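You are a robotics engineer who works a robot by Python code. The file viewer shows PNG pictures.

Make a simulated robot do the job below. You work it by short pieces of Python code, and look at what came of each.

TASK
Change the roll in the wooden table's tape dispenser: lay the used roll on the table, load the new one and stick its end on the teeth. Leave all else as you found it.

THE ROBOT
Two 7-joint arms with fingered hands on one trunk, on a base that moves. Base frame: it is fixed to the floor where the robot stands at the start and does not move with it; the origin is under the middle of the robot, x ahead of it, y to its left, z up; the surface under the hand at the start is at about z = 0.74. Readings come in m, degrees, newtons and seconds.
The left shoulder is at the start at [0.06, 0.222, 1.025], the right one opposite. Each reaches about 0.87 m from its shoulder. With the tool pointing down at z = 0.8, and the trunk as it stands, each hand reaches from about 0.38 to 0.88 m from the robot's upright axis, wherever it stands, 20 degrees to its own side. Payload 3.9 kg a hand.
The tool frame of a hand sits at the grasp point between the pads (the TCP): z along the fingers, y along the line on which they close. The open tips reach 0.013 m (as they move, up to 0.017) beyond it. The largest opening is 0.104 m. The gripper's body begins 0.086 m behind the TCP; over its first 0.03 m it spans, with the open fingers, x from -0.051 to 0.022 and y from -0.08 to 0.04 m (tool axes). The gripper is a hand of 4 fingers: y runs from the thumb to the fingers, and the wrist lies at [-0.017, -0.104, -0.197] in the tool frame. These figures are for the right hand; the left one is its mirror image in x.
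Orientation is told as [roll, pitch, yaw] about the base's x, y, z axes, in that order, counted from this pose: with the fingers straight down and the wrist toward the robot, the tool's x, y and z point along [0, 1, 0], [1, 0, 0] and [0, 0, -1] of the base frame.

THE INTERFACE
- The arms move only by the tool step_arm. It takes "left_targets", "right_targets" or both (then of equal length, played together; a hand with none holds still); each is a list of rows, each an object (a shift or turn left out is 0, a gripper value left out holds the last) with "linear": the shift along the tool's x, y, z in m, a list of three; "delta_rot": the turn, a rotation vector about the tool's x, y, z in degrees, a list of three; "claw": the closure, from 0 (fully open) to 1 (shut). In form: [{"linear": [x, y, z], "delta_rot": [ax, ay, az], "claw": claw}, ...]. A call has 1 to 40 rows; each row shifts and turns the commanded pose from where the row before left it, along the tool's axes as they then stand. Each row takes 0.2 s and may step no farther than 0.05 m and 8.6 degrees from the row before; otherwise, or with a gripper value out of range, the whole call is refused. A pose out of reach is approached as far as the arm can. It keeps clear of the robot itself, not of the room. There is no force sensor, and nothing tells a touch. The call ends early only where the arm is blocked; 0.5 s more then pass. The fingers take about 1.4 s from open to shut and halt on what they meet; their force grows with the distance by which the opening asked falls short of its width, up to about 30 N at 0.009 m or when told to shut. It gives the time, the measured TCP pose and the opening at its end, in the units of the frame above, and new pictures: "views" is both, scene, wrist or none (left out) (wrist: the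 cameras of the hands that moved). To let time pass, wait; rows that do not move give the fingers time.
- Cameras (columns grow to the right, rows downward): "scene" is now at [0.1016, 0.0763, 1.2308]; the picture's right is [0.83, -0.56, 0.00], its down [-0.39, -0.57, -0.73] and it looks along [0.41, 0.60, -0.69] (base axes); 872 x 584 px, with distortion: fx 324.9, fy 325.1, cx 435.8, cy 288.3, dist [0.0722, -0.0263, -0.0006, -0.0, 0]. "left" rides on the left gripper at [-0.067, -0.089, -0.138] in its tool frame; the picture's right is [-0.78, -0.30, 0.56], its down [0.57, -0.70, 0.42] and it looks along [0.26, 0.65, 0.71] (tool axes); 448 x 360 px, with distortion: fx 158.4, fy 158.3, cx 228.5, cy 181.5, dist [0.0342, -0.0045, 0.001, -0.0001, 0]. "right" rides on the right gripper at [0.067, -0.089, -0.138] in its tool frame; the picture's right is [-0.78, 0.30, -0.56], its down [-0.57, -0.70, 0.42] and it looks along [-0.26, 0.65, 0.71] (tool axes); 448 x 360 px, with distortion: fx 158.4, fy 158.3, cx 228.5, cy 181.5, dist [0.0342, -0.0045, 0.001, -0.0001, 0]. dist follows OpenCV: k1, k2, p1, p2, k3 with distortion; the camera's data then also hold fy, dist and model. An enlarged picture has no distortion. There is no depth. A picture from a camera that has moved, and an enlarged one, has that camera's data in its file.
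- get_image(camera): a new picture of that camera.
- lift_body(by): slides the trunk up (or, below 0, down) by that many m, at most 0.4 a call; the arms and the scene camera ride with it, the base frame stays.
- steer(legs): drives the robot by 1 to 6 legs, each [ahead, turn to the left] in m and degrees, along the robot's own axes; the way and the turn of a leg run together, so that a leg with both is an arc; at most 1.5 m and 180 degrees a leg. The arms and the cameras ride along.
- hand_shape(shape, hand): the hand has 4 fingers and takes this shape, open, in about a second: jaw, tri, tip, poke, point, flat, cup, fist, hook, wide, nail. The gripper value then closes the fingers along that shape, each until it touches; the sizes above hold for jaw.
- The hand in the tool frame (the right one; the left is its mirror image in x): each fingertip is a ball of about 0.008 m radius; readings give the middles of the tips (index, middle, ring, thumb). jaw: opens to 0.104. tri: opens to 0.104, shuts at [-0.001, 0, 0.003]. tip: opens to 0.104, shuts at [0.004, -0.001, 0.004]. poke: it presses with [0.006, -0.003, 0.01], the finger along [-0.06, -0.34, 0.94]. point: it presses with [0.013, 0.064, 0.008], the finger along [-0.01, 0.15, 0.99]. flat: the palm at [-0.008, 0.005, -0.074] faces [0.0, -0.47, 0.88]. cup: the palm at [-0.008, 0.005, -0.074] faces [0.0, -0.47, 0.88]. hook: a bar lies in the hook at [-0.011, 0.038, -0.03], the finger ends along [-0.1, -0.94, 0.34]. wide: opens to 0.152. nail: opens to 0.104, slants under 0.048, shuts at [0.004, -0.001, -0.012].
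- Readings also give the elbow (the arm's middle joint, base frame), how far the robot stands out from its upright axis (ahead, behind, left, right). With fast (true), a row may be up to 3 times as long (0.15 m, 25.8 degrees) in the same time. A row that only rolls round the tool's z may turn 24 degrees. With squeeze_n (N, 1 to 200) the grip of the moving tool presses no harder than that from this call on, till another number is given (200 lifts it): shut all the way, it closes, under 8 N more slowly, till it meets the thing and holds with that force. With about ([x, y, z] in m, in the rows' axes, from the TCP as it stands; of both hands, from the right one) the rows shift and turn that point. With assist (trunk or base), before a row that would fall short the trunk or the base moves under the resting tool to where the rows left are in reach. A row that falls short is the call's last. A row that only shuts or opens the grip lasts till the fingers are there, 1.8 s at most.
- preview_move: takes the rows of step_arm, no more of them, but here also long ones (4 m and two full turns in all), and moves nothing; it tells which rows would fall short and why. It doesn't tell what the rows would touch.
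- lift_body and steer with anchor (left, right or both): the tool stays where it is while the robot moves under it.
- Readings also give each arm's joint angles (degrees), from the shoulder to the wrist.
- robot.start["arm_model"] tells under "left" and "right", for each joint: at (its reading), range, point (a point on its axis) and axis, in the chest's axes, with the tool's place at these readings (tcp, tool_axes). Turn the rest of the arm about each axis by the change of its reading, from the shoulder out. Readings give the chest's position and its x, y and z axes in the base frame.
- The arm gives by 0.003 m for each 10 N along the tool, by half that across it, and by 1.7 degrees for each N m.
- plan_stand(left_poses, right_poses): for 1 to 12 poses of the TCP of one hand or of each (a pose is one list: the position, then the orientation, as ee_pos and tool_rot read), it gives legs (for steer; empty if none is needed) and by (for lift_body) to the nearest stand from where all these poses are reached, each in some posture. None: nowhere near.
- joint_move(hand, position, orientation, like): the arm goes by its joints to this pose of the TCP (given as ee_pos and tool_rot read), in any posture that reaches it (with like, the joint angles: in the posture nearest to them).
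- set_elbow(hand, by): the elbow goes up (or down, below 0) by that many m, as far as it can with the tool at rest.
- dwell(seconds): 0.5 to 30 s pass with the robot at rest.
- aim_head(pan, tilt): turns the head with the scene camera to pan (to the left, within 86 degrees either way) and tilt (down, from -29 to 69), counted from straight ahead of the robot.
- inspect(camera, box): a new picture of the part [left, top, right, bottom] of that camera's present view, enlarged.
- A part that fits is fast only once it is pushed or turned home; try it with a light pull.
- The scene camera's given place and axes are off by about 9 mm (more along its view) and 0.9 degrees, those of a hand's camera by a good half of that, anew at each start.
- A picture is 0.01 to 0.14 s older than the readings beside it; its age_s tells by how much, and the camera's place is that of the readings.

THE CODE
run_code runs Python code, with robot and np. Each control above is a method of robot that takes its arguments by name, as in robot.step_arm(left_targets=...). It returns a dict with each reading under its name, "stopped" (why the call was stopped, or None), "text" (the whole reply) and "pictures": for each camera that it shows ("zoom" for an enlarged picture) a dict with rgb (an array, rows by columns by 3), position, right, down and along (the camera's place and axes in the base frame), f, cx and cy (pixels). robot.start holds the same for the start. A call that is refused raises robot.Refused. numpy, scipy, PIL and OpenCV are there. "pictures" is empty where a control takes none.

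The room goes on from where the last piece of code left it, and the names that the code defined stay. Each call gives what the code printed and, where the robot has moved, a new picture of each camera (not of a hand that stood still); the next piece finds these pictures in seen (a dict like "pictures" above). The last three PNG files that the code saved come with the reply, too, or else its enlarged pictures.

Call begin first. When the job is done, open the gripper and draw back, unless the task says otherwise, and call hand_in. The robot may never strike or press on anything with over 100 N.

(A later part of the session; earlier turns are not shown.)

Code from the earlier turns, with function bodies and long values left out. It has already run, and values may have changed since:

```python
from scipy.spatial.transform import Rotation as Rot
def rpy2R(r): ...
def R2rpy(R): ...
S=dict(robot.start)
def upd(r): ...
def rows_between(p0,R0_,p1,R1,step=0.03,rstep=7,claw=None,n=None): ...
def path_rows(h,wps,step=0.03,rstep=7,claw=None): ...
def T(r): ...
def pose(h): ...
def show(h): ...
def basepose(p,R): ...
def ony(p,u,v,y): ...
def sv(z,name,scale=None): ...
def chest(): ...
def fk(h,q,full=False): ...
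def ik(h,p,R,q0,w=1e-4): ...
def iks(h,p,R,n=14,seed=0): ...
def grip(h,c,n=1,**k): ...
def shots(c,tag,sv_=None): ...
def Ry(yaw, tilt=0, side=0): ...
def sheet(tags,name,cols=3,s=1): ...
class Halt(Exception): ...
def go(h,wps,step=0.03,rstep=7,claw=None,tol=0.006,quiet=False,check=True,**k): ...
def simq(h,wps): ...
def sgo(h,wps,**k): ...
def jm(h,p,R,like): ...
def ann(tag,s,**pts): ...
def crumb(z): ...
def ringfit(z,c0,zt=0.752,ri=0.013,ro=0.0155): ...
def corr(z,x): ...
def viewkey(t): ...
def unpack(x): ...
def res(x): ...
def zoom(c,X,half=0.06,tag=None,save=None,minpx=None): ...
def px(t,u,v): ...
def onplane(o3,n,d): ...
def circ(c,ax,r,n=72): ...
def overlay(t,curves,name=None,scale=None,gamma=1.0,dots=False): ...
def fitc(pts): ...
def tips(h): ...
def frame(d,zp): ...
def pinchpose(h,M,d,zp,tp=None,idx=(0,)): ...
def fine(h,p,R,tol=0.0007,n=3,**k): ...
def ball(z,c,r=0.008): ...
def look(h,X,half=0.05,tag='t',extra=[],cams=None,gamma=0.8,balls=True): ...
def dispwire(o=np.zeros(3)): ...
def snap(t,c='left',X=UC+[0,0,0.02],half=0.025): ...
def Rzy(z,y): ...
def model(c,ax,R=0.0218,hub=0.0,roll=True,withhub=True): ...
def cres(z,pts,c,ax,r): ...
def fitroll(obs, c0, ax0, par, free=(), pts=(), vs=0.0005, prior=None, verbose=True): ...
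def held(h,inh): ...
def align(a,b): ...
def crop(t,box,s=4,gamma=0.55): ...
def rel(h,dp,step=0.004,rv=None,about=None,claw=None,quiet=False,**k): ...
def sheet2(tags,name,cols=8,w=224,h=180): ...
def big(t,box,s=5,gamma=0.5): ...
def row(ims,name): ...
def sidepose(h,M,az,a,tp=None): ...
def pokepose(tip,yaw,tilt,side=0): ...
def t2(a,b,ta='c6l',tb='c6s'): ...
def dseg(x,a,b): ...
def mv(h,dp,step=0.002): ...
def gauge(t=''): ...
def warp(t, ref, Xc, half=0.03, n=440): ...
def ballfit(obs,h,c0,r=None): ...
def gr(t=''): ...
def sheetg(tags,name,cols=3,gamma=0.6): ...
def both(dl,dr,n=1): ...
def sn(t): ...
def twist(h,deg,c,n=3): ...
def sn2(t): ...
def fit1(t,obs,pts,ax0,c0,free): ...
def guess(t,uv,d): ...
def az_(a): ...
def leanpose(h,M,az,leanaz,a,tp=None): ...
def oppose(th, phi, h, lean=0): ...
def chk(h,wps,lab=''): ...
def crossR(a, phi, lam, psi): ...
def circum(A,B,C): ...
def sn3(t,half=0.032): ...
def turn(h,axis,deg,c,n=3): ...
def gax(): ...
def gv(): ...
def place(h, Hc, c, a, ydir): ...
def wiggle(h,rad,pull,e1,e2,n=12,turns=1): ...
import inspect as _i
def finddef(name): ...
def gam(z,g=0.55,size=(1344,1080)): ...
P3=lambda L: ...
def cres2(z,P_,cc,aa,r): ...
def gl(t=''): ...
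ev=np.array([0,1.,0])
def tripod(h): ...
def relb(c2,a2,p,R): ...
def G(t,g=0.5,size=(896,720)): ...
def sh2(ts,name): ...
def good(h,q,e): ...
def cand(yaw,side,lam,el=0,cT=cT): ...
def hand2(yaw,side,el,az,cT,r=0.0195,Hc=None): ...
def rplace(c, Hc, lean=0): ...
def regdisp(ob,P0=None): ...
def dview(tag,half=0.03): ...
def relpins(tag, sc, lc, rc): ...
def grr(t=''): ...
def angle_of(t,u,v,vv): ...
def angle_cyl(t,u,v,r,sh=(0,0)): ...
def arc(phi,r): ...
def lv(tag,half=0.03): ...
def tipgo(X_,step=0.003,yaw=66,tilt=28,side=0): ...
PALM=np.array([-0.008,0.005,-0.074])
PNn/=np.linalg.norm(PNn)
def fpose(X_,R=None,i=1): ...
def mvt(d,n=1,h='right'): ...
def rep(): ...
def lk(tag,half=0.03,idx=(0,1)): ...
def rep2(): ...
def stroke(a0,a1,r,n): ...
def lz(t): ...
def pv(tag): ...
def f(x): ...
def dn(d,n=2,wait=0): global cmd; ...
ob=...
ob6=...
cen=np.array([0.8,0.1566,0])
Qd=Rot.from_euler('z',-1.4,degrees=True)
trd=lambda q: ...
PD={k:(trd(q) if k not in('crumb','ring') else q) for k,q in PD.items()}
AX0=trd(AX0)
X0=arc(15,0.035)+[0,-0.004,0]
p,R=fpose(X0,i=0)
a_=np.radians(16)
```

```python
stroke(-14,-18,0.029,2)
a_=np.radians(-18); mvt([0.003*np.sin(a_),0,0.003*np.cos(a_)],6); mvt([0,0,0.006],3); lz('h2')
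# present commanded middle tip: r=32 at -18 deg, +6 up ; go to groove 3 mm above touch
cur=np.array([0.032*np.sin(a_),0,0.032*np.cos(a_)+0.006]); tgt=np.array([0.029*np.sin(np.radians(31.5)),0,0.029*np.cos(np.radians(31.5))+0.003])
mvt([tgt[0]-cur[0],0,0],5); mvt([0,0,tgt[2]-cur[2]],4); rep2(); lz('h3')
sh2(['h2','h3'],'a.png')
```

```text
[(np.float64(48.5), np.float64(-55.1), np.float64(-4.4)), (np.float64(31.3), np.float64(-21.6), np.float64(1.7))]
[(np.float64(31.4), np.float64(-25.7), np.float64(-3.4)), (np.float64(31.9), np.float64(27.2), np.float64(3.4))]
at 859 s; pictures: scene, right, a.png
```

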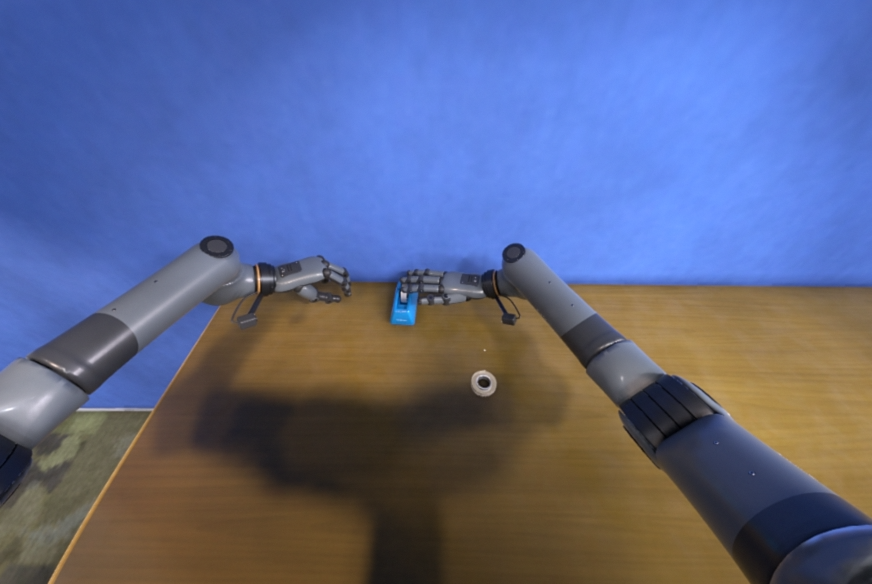

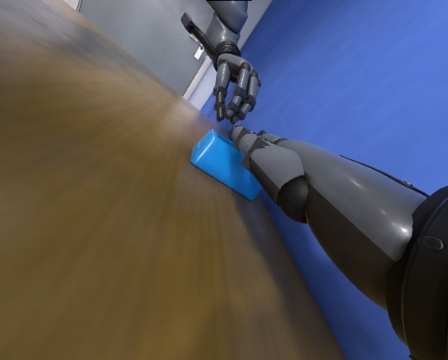

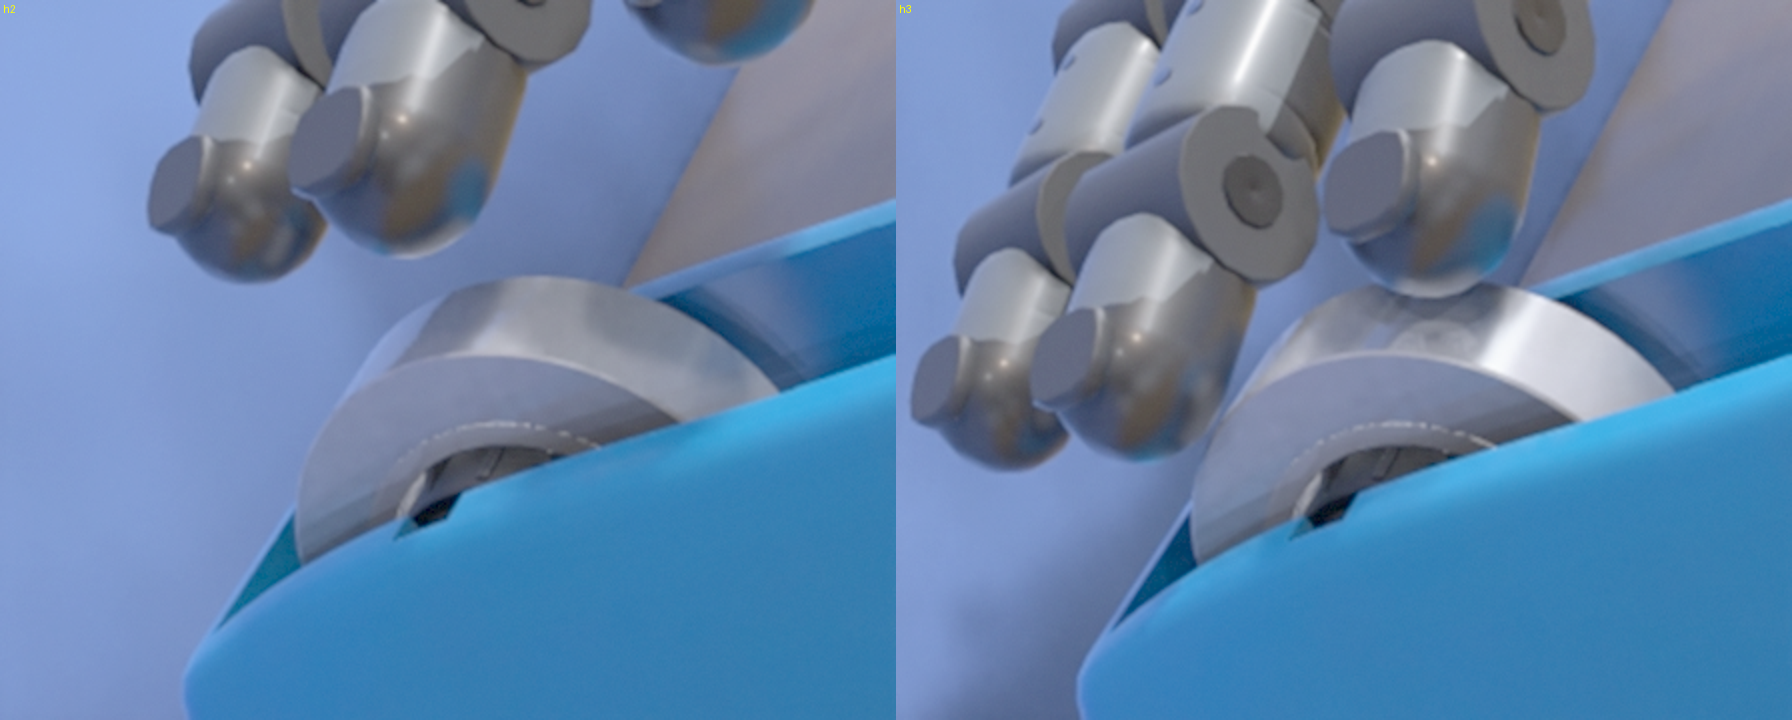

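```python
mvt([0,0,0.03],3)
zoom('scene',AX0+[0,0,0.005],0.022,'sq8s',minpx=12); overlay('sq8s',[],'c.png',gamma=0.45)
go('left',[(np.array([0.765,0.31,0.795]),Ry(-58,42))],step=0.02)
fw=np.array([0,PNn[2],-PNn[1]]); upv=-PNn
def PH(i,f=0.05): return PALM+np.array([[0.013,-0.011,-0.035][i]+0.008,0,0])+f*fw+(0.0168-(f-0.025)*0.19)*upv
RG=Rot.from_rotvec(np.radians(10)*ev).as_matrix()@Ry(82,32)
print(R2rpy(RG),[np.round(RG@(PH(i)-PH(0))*1e3,1) for i in range(3)])
pG=lambda X_,i: np.array(X_)-RG@PH(i)
p=pG(arc(6,0.045)+[0,0.003,0],0); print(p,(p+np.array(S['right_fingertips'])@RG.T), 'wrist',p+RG@[-0.017,-0.104,-0.197],'cam',p+RG@[0.067,-0.089,-0.138])
print(robot.preview_move(right_targets=path_rows('right',[(p+[0,0,0.03],RG),(p,RG),(p+[0,0,-0.025],RG)],0.03,7,None))['text'][:300])
```

```text
left pos [0.765  0.3103 0.7959] rpy [ -0.4 -41.8 -57.6] gap 0.0097 q [22.2, 53.5, -22.8, 79.7, 135.5, -47.2, -84.1] elbow [0.3307 0.5223 0.9666] t 861.4
[ 11.4634 -30.0909  76.0728] [array([0., 0., 0.]), array([23.4, -3.3, -4.1]), array([46.8, -6.7, -8.3])]
[0.8088 0.1407 0.739 ] [[0.8158 0.2098 0.8105]
 [0.8432 0.2184 0.8066]
 [0.8684 0.2048 0.7997]
 [0.7837 0.1688 0.8137]] wrist [ 0.8184 -0.0524  0.8509] cam [0.7352 0.0028 0.8229]
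right hand would fall short: row 3, 4, 5 (row 3: the arm is stretched; short by 0.004 m and 1.0 degrees; the last pose is in reach with the trunk moved by -0.1 m; with assist the robot looks for a place from which the rows are in reach)
right fingertips at the last pose, as now bent (base frame): [[
at 861 s; pictures: scene, right, left, c.png
```

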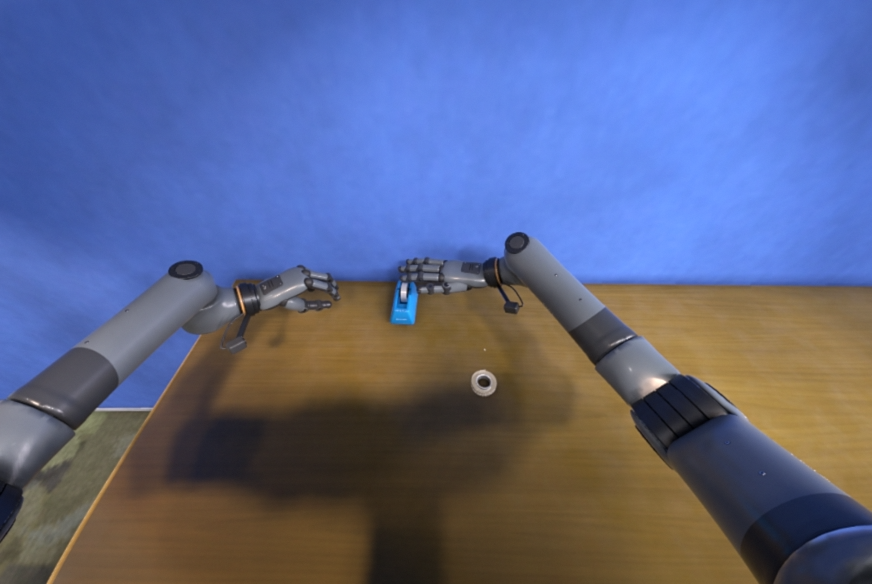

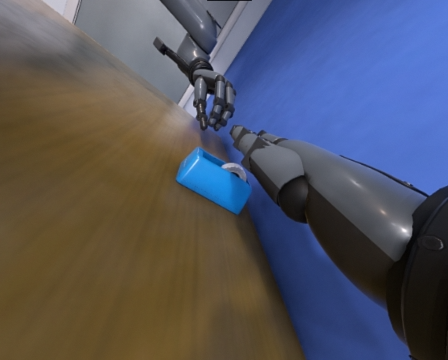

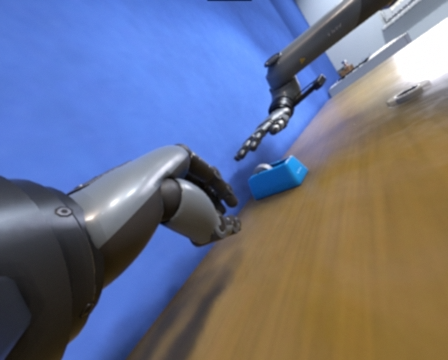

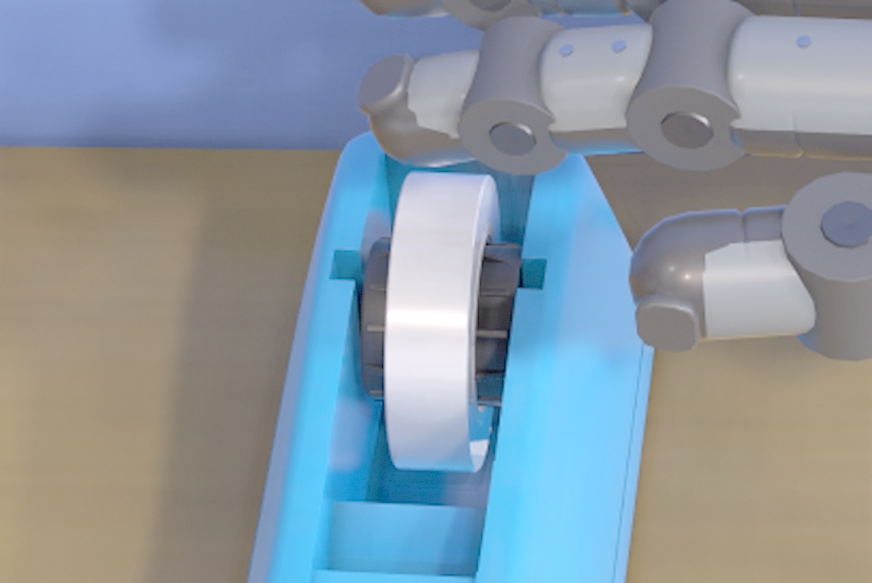

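```python
for y in (256,292,332,372): print(y,angle_cyl('sq8s',495,y,0.0118))
r=upd(robot.lift_body(by=-0.08,anchor='both')); print(r.get('stopped')); show('left'); show('right')
RG=Rot.from_rotvec(np.radians(9)*ev).as_matrix()@Ry(79,32)
p=pG(arc(6,0.045)+[0,0.004,0],0)
print(robot.preview_move(right_targets=path_rows('right',[(p+[0,0,0.03],RG),(p,RG),(p+[0,0,-0.025],RG)],0.03,7,None))['text'][:200])
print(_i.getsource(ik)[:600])
```

```text
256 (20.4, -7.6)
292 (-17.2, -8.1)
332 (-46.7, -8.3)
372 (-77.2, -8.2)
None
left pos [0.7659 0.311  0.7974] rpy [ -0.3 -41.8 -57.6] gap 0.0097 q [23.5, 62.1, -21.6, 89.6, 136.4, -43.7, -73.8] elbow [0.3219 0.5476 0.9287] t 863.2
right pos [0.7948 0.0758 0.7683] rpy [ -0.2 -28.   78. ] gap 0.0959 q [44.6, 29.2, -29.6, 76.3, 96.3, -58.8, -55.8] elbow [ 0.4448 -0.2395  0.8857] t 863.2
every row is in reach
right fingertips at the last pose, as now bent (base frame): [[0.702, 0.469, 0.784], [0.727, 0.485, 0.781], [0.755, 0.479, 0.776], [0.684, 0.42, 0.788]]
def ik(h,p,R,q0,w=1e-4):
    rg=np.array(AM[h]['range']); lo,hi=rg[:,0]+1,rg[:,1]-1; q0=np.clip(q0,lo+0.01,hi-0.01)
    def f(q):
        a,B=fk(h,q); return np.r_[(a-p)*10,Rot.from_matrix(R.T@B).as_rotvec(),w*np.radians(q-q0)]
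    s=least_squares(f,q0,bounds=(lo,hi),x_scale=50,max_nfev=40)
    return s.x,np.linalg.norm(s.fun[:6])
at 863 s; pictures: scene
```

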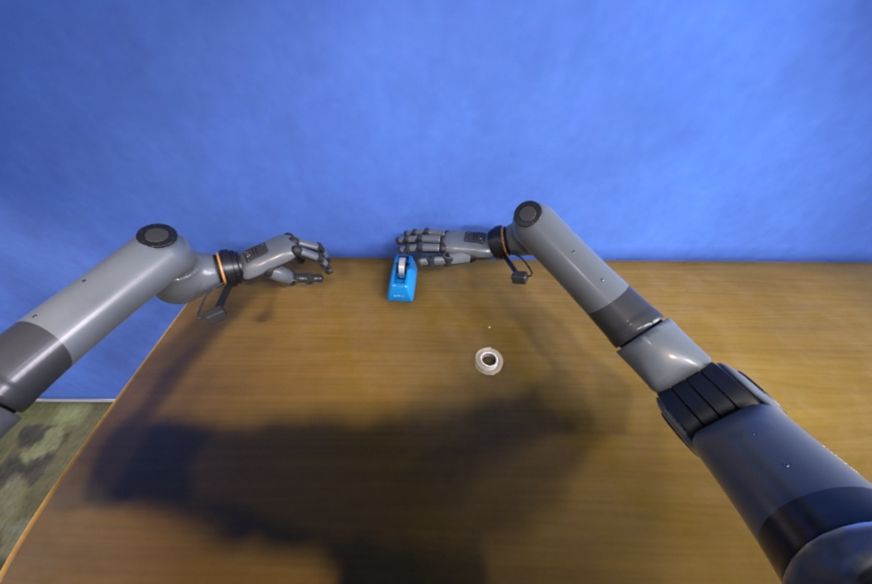

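```python
upd(robot.set_elbow(hand='right',by=0.04)); show('right')
p=pG(arc(10,0.045)+[0,0.004,0],0)
go('right',[(p+[0,0,0.02],RG)],step=0.02); fine('right',p,RG,step=0.01)
def pv2(tag,hf=0.04):
    p,R=pose('right'); cv=[([p+R@PH(i,f) for f in(0.025,0.05,0.068)],(255,255,0)) for i in range(3)]+[([p+R@PH(i)],(255,255,0)) for i in range(3)]+[(circ(AX0+s*0.006*ev,ev,0.0222),(255,0,0)) for s in(-1,1)]
    for c,nm,h_ in (('left','a.png',hf),('right','b.png',hf),('scene','c.png',hf*1.4)):
        zoom(c,AX0+[0,0,0.022],h_,tag+c[0]); overlay(tag+c[0],cv,nm,gamma=0.6)
pv2('ph0')
```

```text
right pos [0.7952 0.0762 0.7679] rpy [ -0.3 -27.8  78. ] gap 0.0959 q [51.2, 37.6, -43.1, 76.2, 110.6, -50.2, -58.3] elbow [ 0.457  -0.2646  0.9263] t 864.0
right pos [0.8129 0.144  0.7579] rpy [ 10.7 -30.   73.7] gap 0.0959 q [59.9, 22.0, -42.0, 52.2, 114.9, -56.3, -61.7] elbow [ 0.4903 -0.1767  0.9309] t 865.3
right pos [0.8114 0.1404 0.738 ] rpy [ 10.6 -29.9  73.7] gap 0.0959 q [59.0, 20.3, -41.1, 49.1, 114.6, -56.8, -64.9] elbow [ 0.4884 -0.1706  0.9233] t 867.2
at 867 s; pictures: scene, right, a.png, b.png, c.png
```

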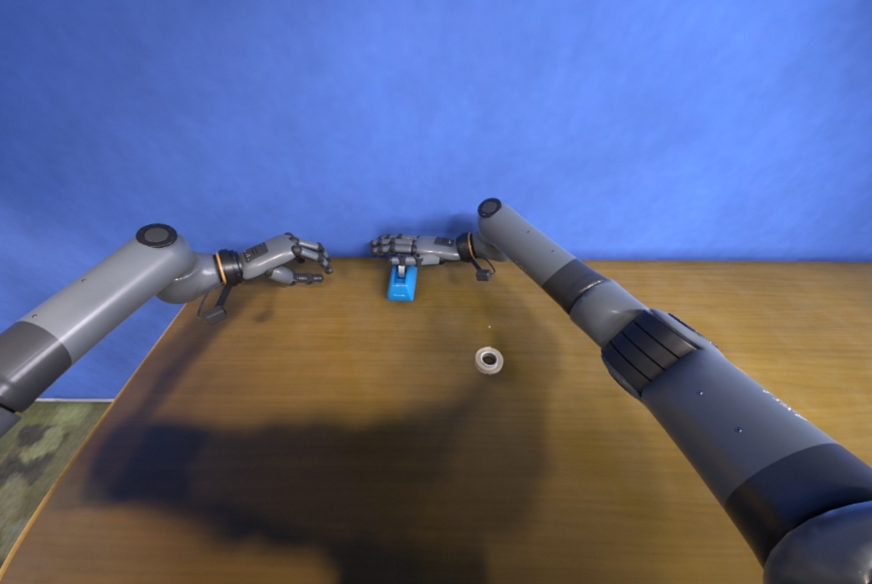

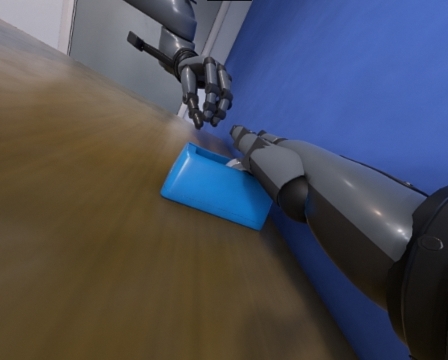

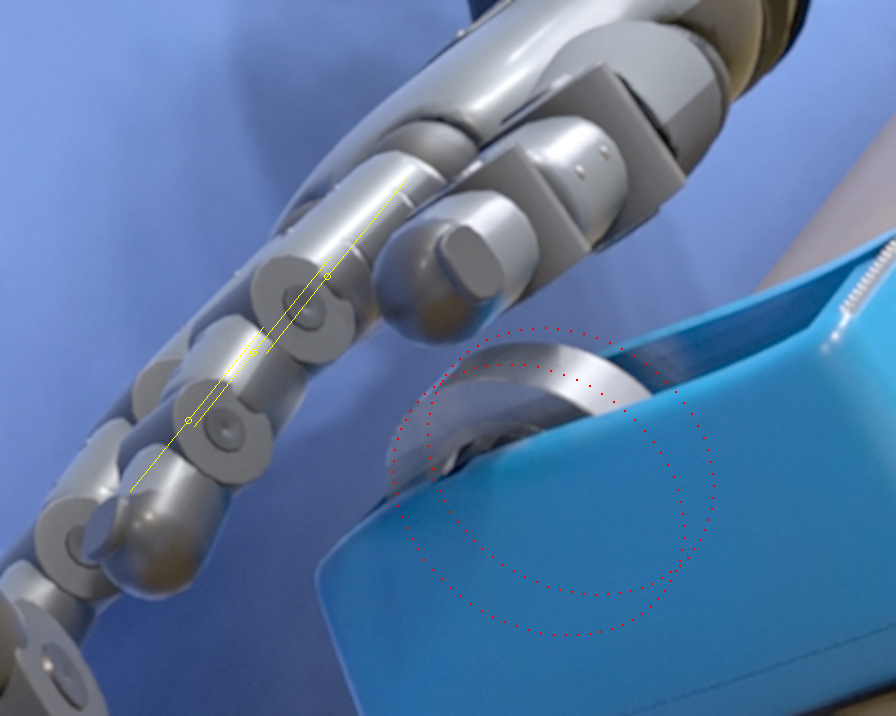

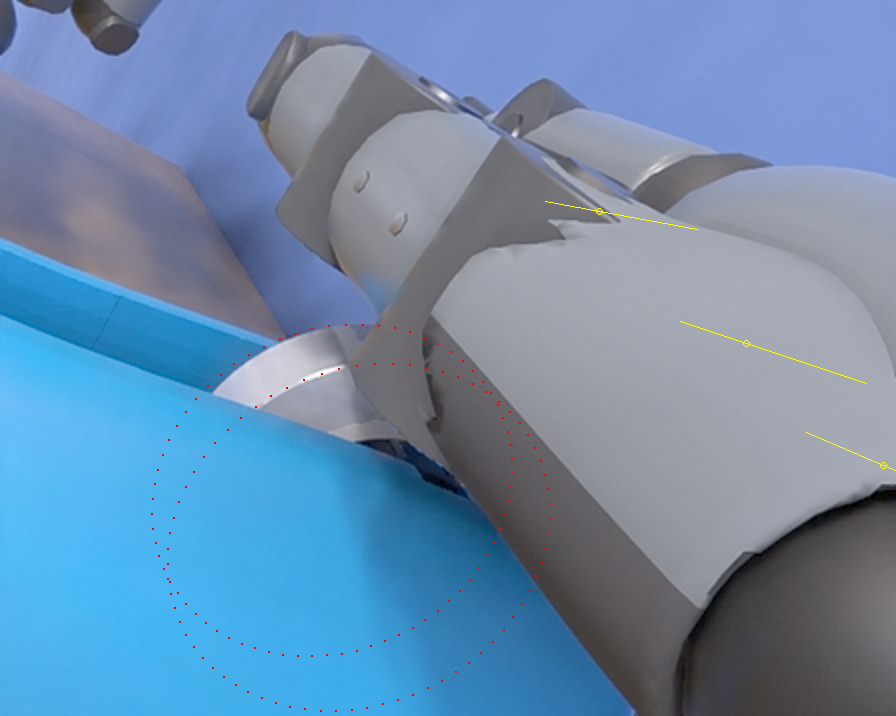

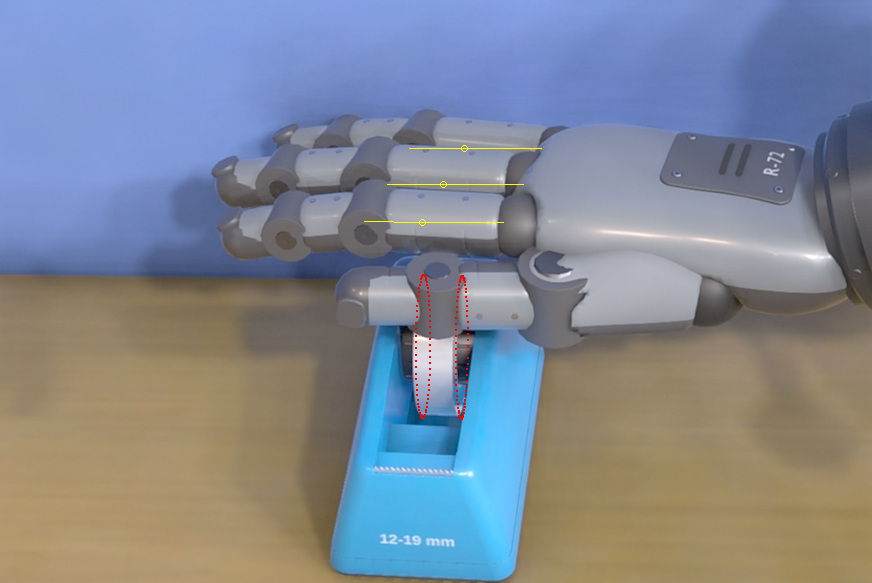

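```python
def rep3():
    p,R=pose('right'); out=[]
    for i in range(3):
        a=(p+R@PH(i)-AX0)*1e3; out.append((round(float(np.hypot(a[0],a[2])),1),round(float(np.degrees(np.arctan2(a[0],a[2]))),1),round(float(a[1]),1)))
    print(out,S['right_fingertips'])
def stroke3(a0,a1,r,n):
    p,R=pose('right'); ph=np.linspace(a0,a1,n+1)
    rows=[{'linear':list(map(float,R.T@(arc(ph[i+1],r)-arc(ph[i],r))))} for i in range(n)]
    upd(robot.step_arm(right_targets=rows)); rep3()
def lz2(t): zoom('left',AX0+[0,0,0.015],0.025,t,minpx=10)
rep3(); lz2('i0')
a_=np.radians(10); mvt(-0.012*np.array([np.sin(a_),0,np.cos(a_)]),4); rep3(); lz2('i1')
mvt(-0.003*np.array([np.sin(a_),0,np.cos(a_)]),3); rep3(); lz2('i2')
stroke3(10,-14,0.030,8); lz2('i3')
sh2(['i0','i1','i2','i3'],'a.png')
```

```text
[(44.3, 9.3, 4.1), (50.2, 37.3, -0.4), (64.7, 56.1, -4.9)] [[0.0151, 0.0954, -0.0249], [-0.0111, 0.1064, -0.0191], [-0.0388, 0.0967, -0.0223], [0.0412, 0.0559, -0.0467]]
[(33.3, 9.4, 4.6), (40.8, 44.7, 0.2), (57.7, 64.2, -4.3)] [[0.0151, 0.0954, -0.0249], [-0.0111, 0.1064, -0.0191], [-0.0388, 0.0967, -0.0223], [0.0412, 0.0559, -0.0467]]
[(31.2, 7.4, 4.3), (38.5, 45.2, -0.1), (55.7, 65.3, -4.6)] [[0.0167, 0.0962, -0.0246], [-0.0111, 0.1064, -0.0191], [-0.0388, 0.0967, -0.0223], [0.0412, 0.0559, -0.0467]]
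[(31.4, -15.0, 5.5), (30.5, 29.7, 1.1), (44.6, 59.4, -3.4)] [[0.0154, 0.0953, -0.0241], [-0.0111, 0.1064, -0.0191], [-0.0388, 0.0967, -0.0223], [0.0412, 0.0559, -0.0467]]
at 871 s; pictures: scene, right, a.png
```

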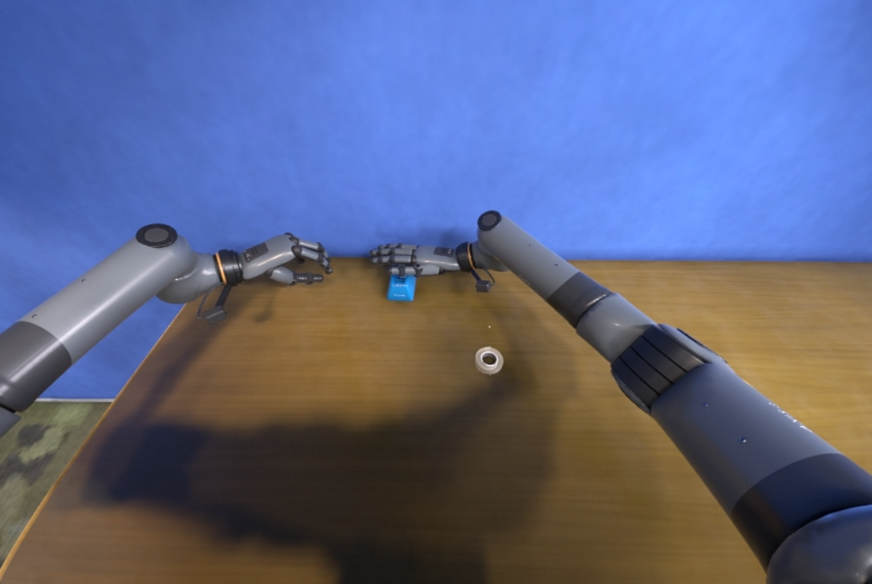

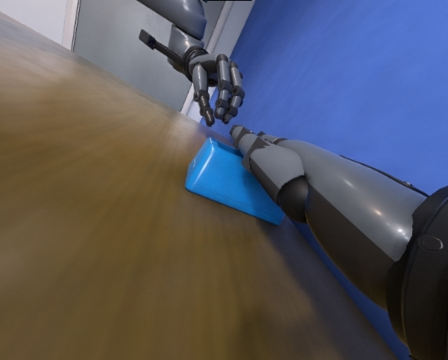

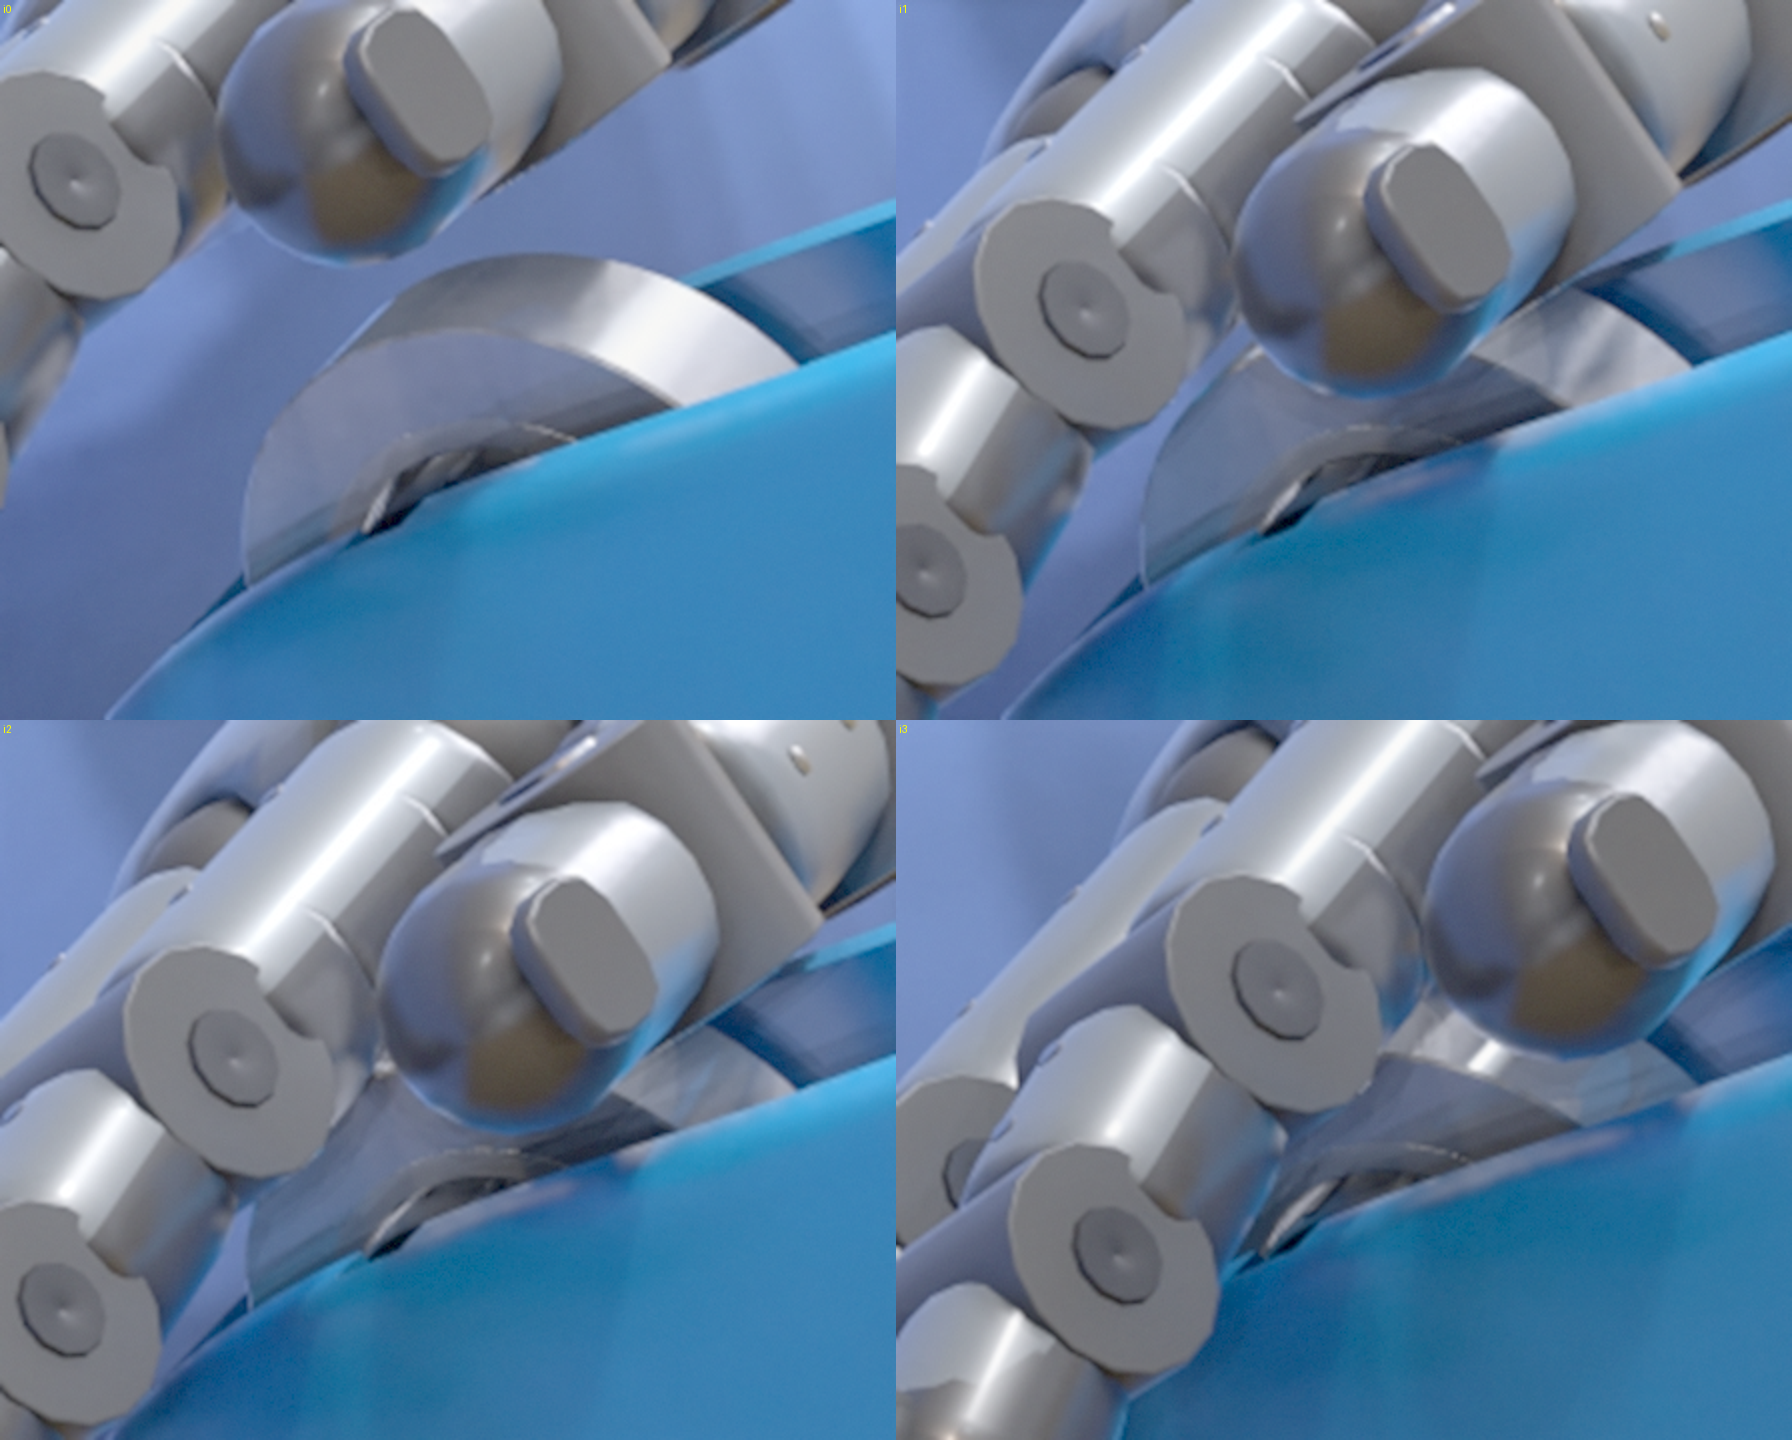

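```python
m0=list(S['right_fingertips'][1]); a0=-14
for k in range(3):
    stroke3(a0,a0-3,0.030,1); a0-=3
    if S['right_fingertips'][1]!=m0: break
print(a0); lz2('i4'); sh2(['i3','i4'],'a.png')
```

```text
[(32.9, -18.2, 3.3), (30.4, 25.3, -1.2), (43.3, 56.9, -5.6)] [[0.0172, 0.0972, -0.0266], [-0.0111, 0.1064, -0.0191], [-0.0388, 0.0967, -0.0223], [0.0412, 0.0559, -0.0467]]
[(33.9, -20.8, 4.4), (30.1, 22.0, -0.0), (42.2, 55.0, -4.5)] [[0.0158, 0.0949, -0.0224], [-0.0104, 0.106, -0.02], [-0.0388, 0.0967, -0.0223], [0.0412, 0.0559, -0.0467]]
-20
at 873 s; pictures: scene, a.png
```

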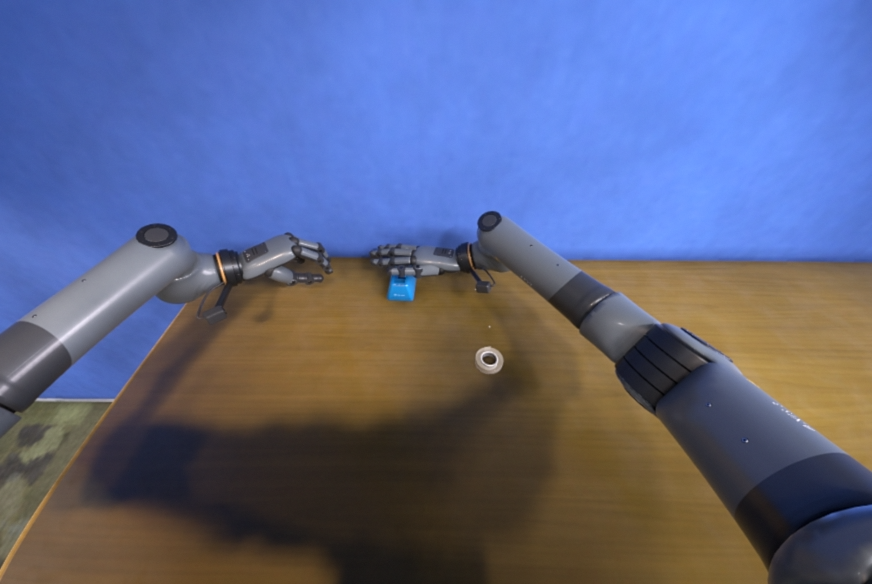

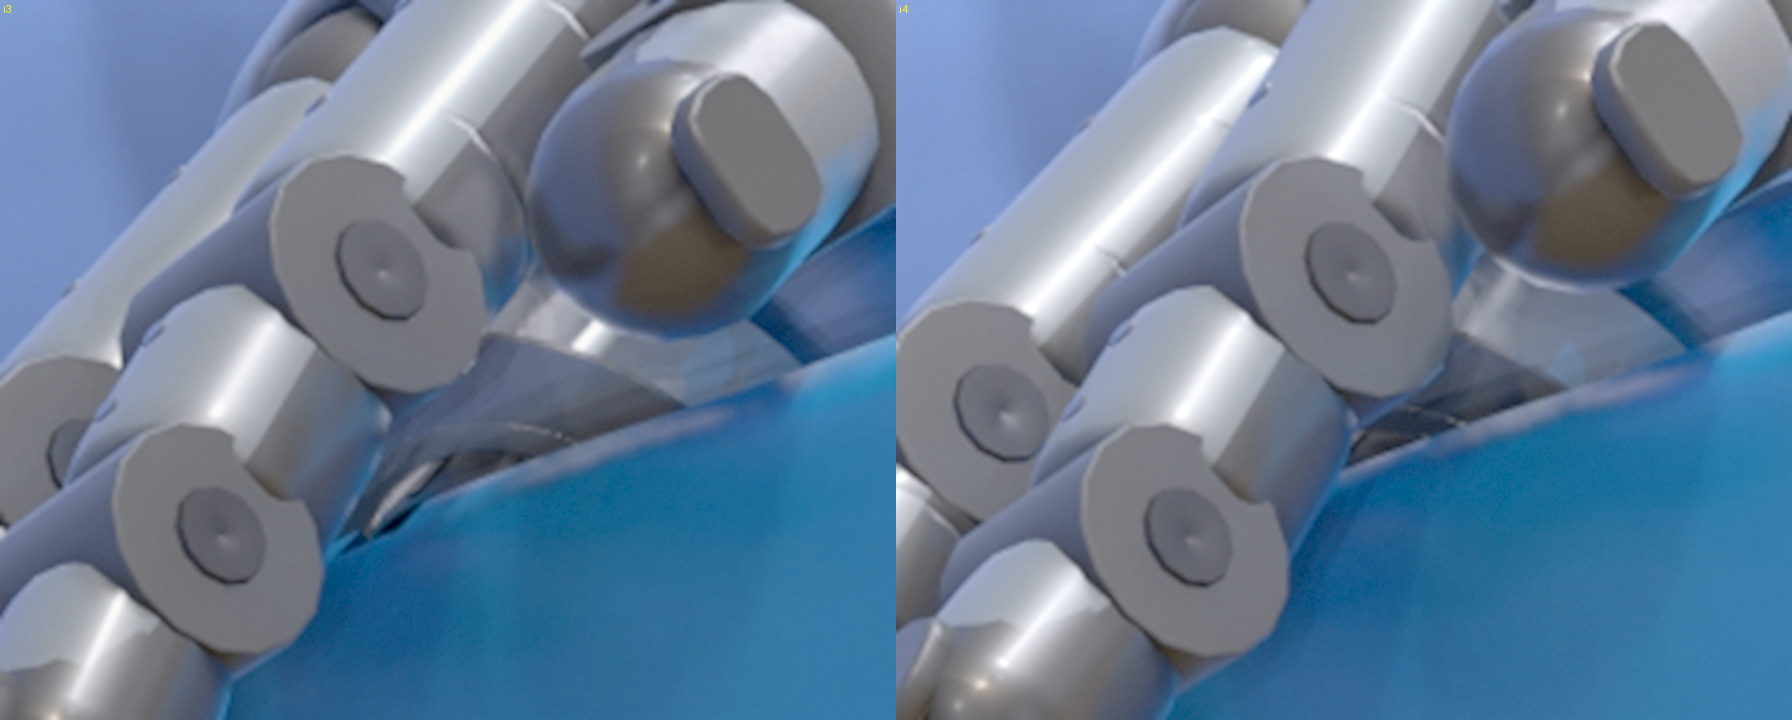

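```python
a_=np.radians(22); mvt(0.001*np.array([np.sin(a_),0,np.cos(a_)]),1)
stroke3(22,4,0.030,6)
stroke3(4,-10,0.030,5)
stroke3(-10,-14,0.030,2)
pv2('ph1')
```

```text
[(38.6, -30.8, 5.3), (29.5, 6.9, 0.7), (37.0, 46.4, -3.8)] [[0.017, 0.0959, -0.0253], [-0.0116, 0.1049, -0.0192], [-0.0388, 0.0967, -0.0223], [0.0412, 0.0559, -0.0467]]
[(43.1, -38.9, 4.7), (30.0, -7.2, 0.3), (32.5, 36.9, -4.1)] [[0.017, 0.0959, -0.0253], [-0.0104, 0.1065, -0.0189], [-0.0388, 0.0967, -0.0223], [0.0412, 0.0559, -0.0467]]
[(42.9, -42.3, 4.8), (28.6, -11.4, 0.4), (30.0, 36.1, -4.0)] [[0.017, 0.0959, -0.0253], [-0.0111, 0.1061, -0.0203], [-0.0387, 0.0976, -0.0241], [0.0412, 0.0559, -0.0467]]
at 877 s; pictures: scene, right, a.png, b.png, c.png
```

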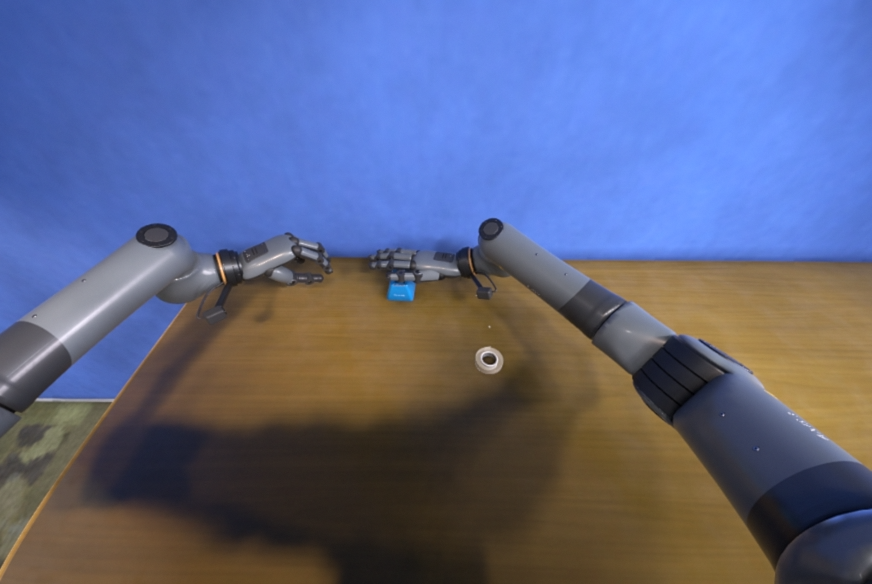

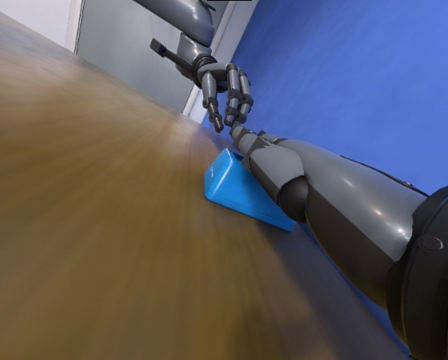

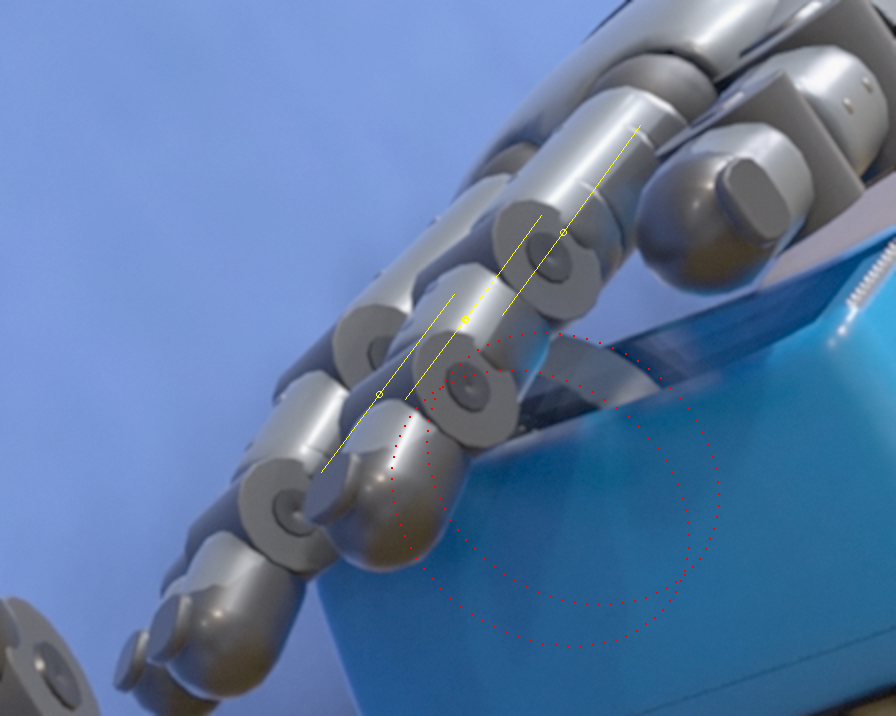

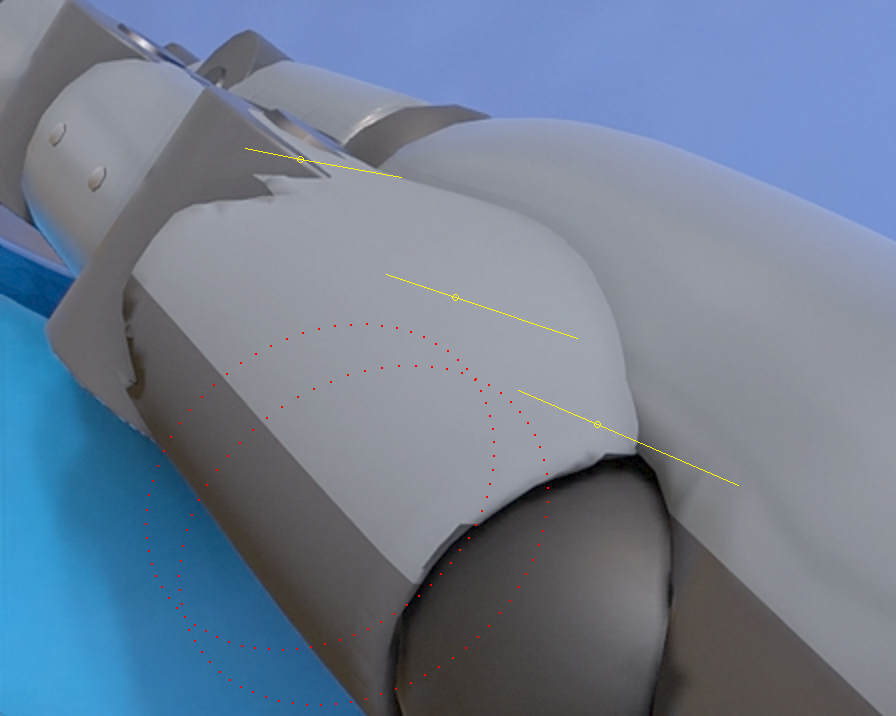

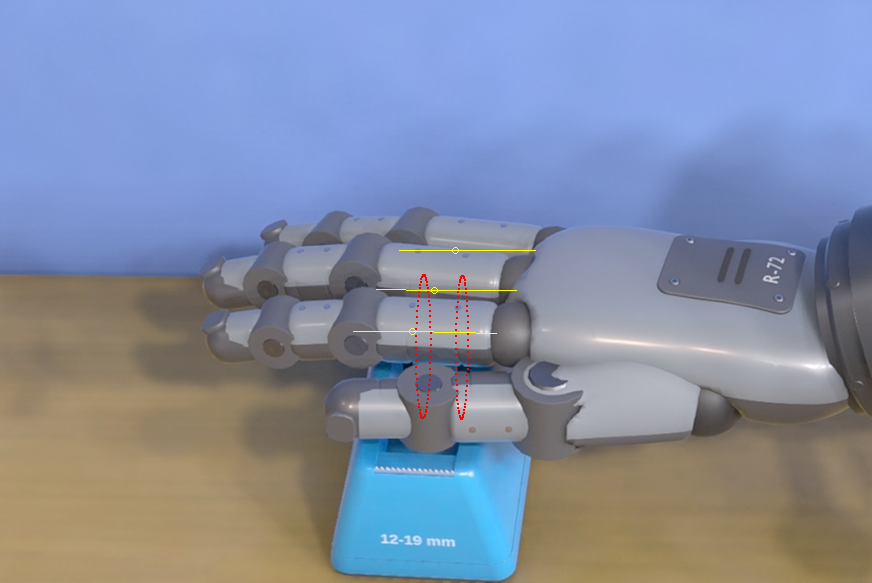

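```python
nrm=np.array([np.sin(np.radians(9)),0,np.cos(np.radians(9))])
p_m,R_0=pose('right'); p_0=p_m-0.002*nrm; cmd=np.zeros(3)
def dn2(d,n=2):
    global cmd
    d=np.array(d,float); cmd=cmd+d
    r_=upd(robot.step_arm(right_targets=[{'linear':list(map(float,R_0.T@d/n))}]*n))
    p,R=pose('right'); lag=p-(p_0+cmd); lt=R_0.T@lag; F=np.array([lt[0]/0.15,lt[1]/0.15,lt[2]/0.3])*1e3
    rv=np.degrees(Rot.from_matrix(R@R_0.T).as_rotvec()); g=(p+R@(PH(1)+PH(2))/2-AX0)*1e3
    ft=np.array(S['right_fingertips'])
    print('cmd %.1f'%(cmd@nrm*1e3),'lag',np.round(lag*1e3,1),'F',np.round(R_0@F,0),'rot',np.round(rv,1),'groove',np.round(g,1),'tipsup',np.round((ft-PALM)@upv*1e3,1),'q4',S['right_joint angles'][3],r_.get('stopped'))
for i in range(6):
    dn2(-0.0025*nrm,2); zoom('left',AX0+[-0.012,0,0.012],0.02,'j%d'%i,minpx=10)
sheetg(['j%d'%i for i in range(6)],'a.png')
```

```text
cmd -2.5 lag [1.4 0.2 5.3] F [ 9.  9. 23.] rot [ 0.2 -0.1 -0.2] groove [ 6.6 -1.9 27.1] tipsup [-0.1  0.2 -0.4 -0.1] q4 65.4 None
cmd -5.0 lag [ 1.  -0.6  5.3] F [ 6.  4. 22.] rot [ 0.1 -0.6 -0.1] groove [ 5.2 -2.7 24.9] tipsup [-0.1 -0.1 -0.4 -0.1] q4 65.2 None
cmd -7.5 lag [ 1.4 -0.1  8.2] F [ 8. 12. 35.] rot [ 0.4 -0.4 -0.1] groove [ 5.4 -2.4 25.2] tipsup [-0.1 -0.1  0.7 -0.1] q4 64.9 None
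cmd -10.0 lag [ 2.5  1.8 10.2] F [16. 26. 46.] rot [ 0.6 -0.8 -0.2] groove [ 5.6 -0.9 25. ] tipsup [-0.1 -2.8 -1.  -0.1] q4 65.1 None
cmd -12.5 lag [ 5.6  0.3 14.2] F [36. 23. 60.] rot [ 0.7 -0.6 -0.3] groove [ 8.5 -2.5 26.5] tipsup [-0.1 -0.2 -2.4 -0.1] q4 64.3 None
cmd -15.0 lag [ 0.3  0.4 14.3] F [ 0. 24. 61.] rot [ 1.  -1.6  0. ] groove [ 1.5 -2.7 24.8] tipsup [-0.1  2.8  0.5 -0.1] q4 65.4 None
at 883 s; pictures: scene, right, a.png
```

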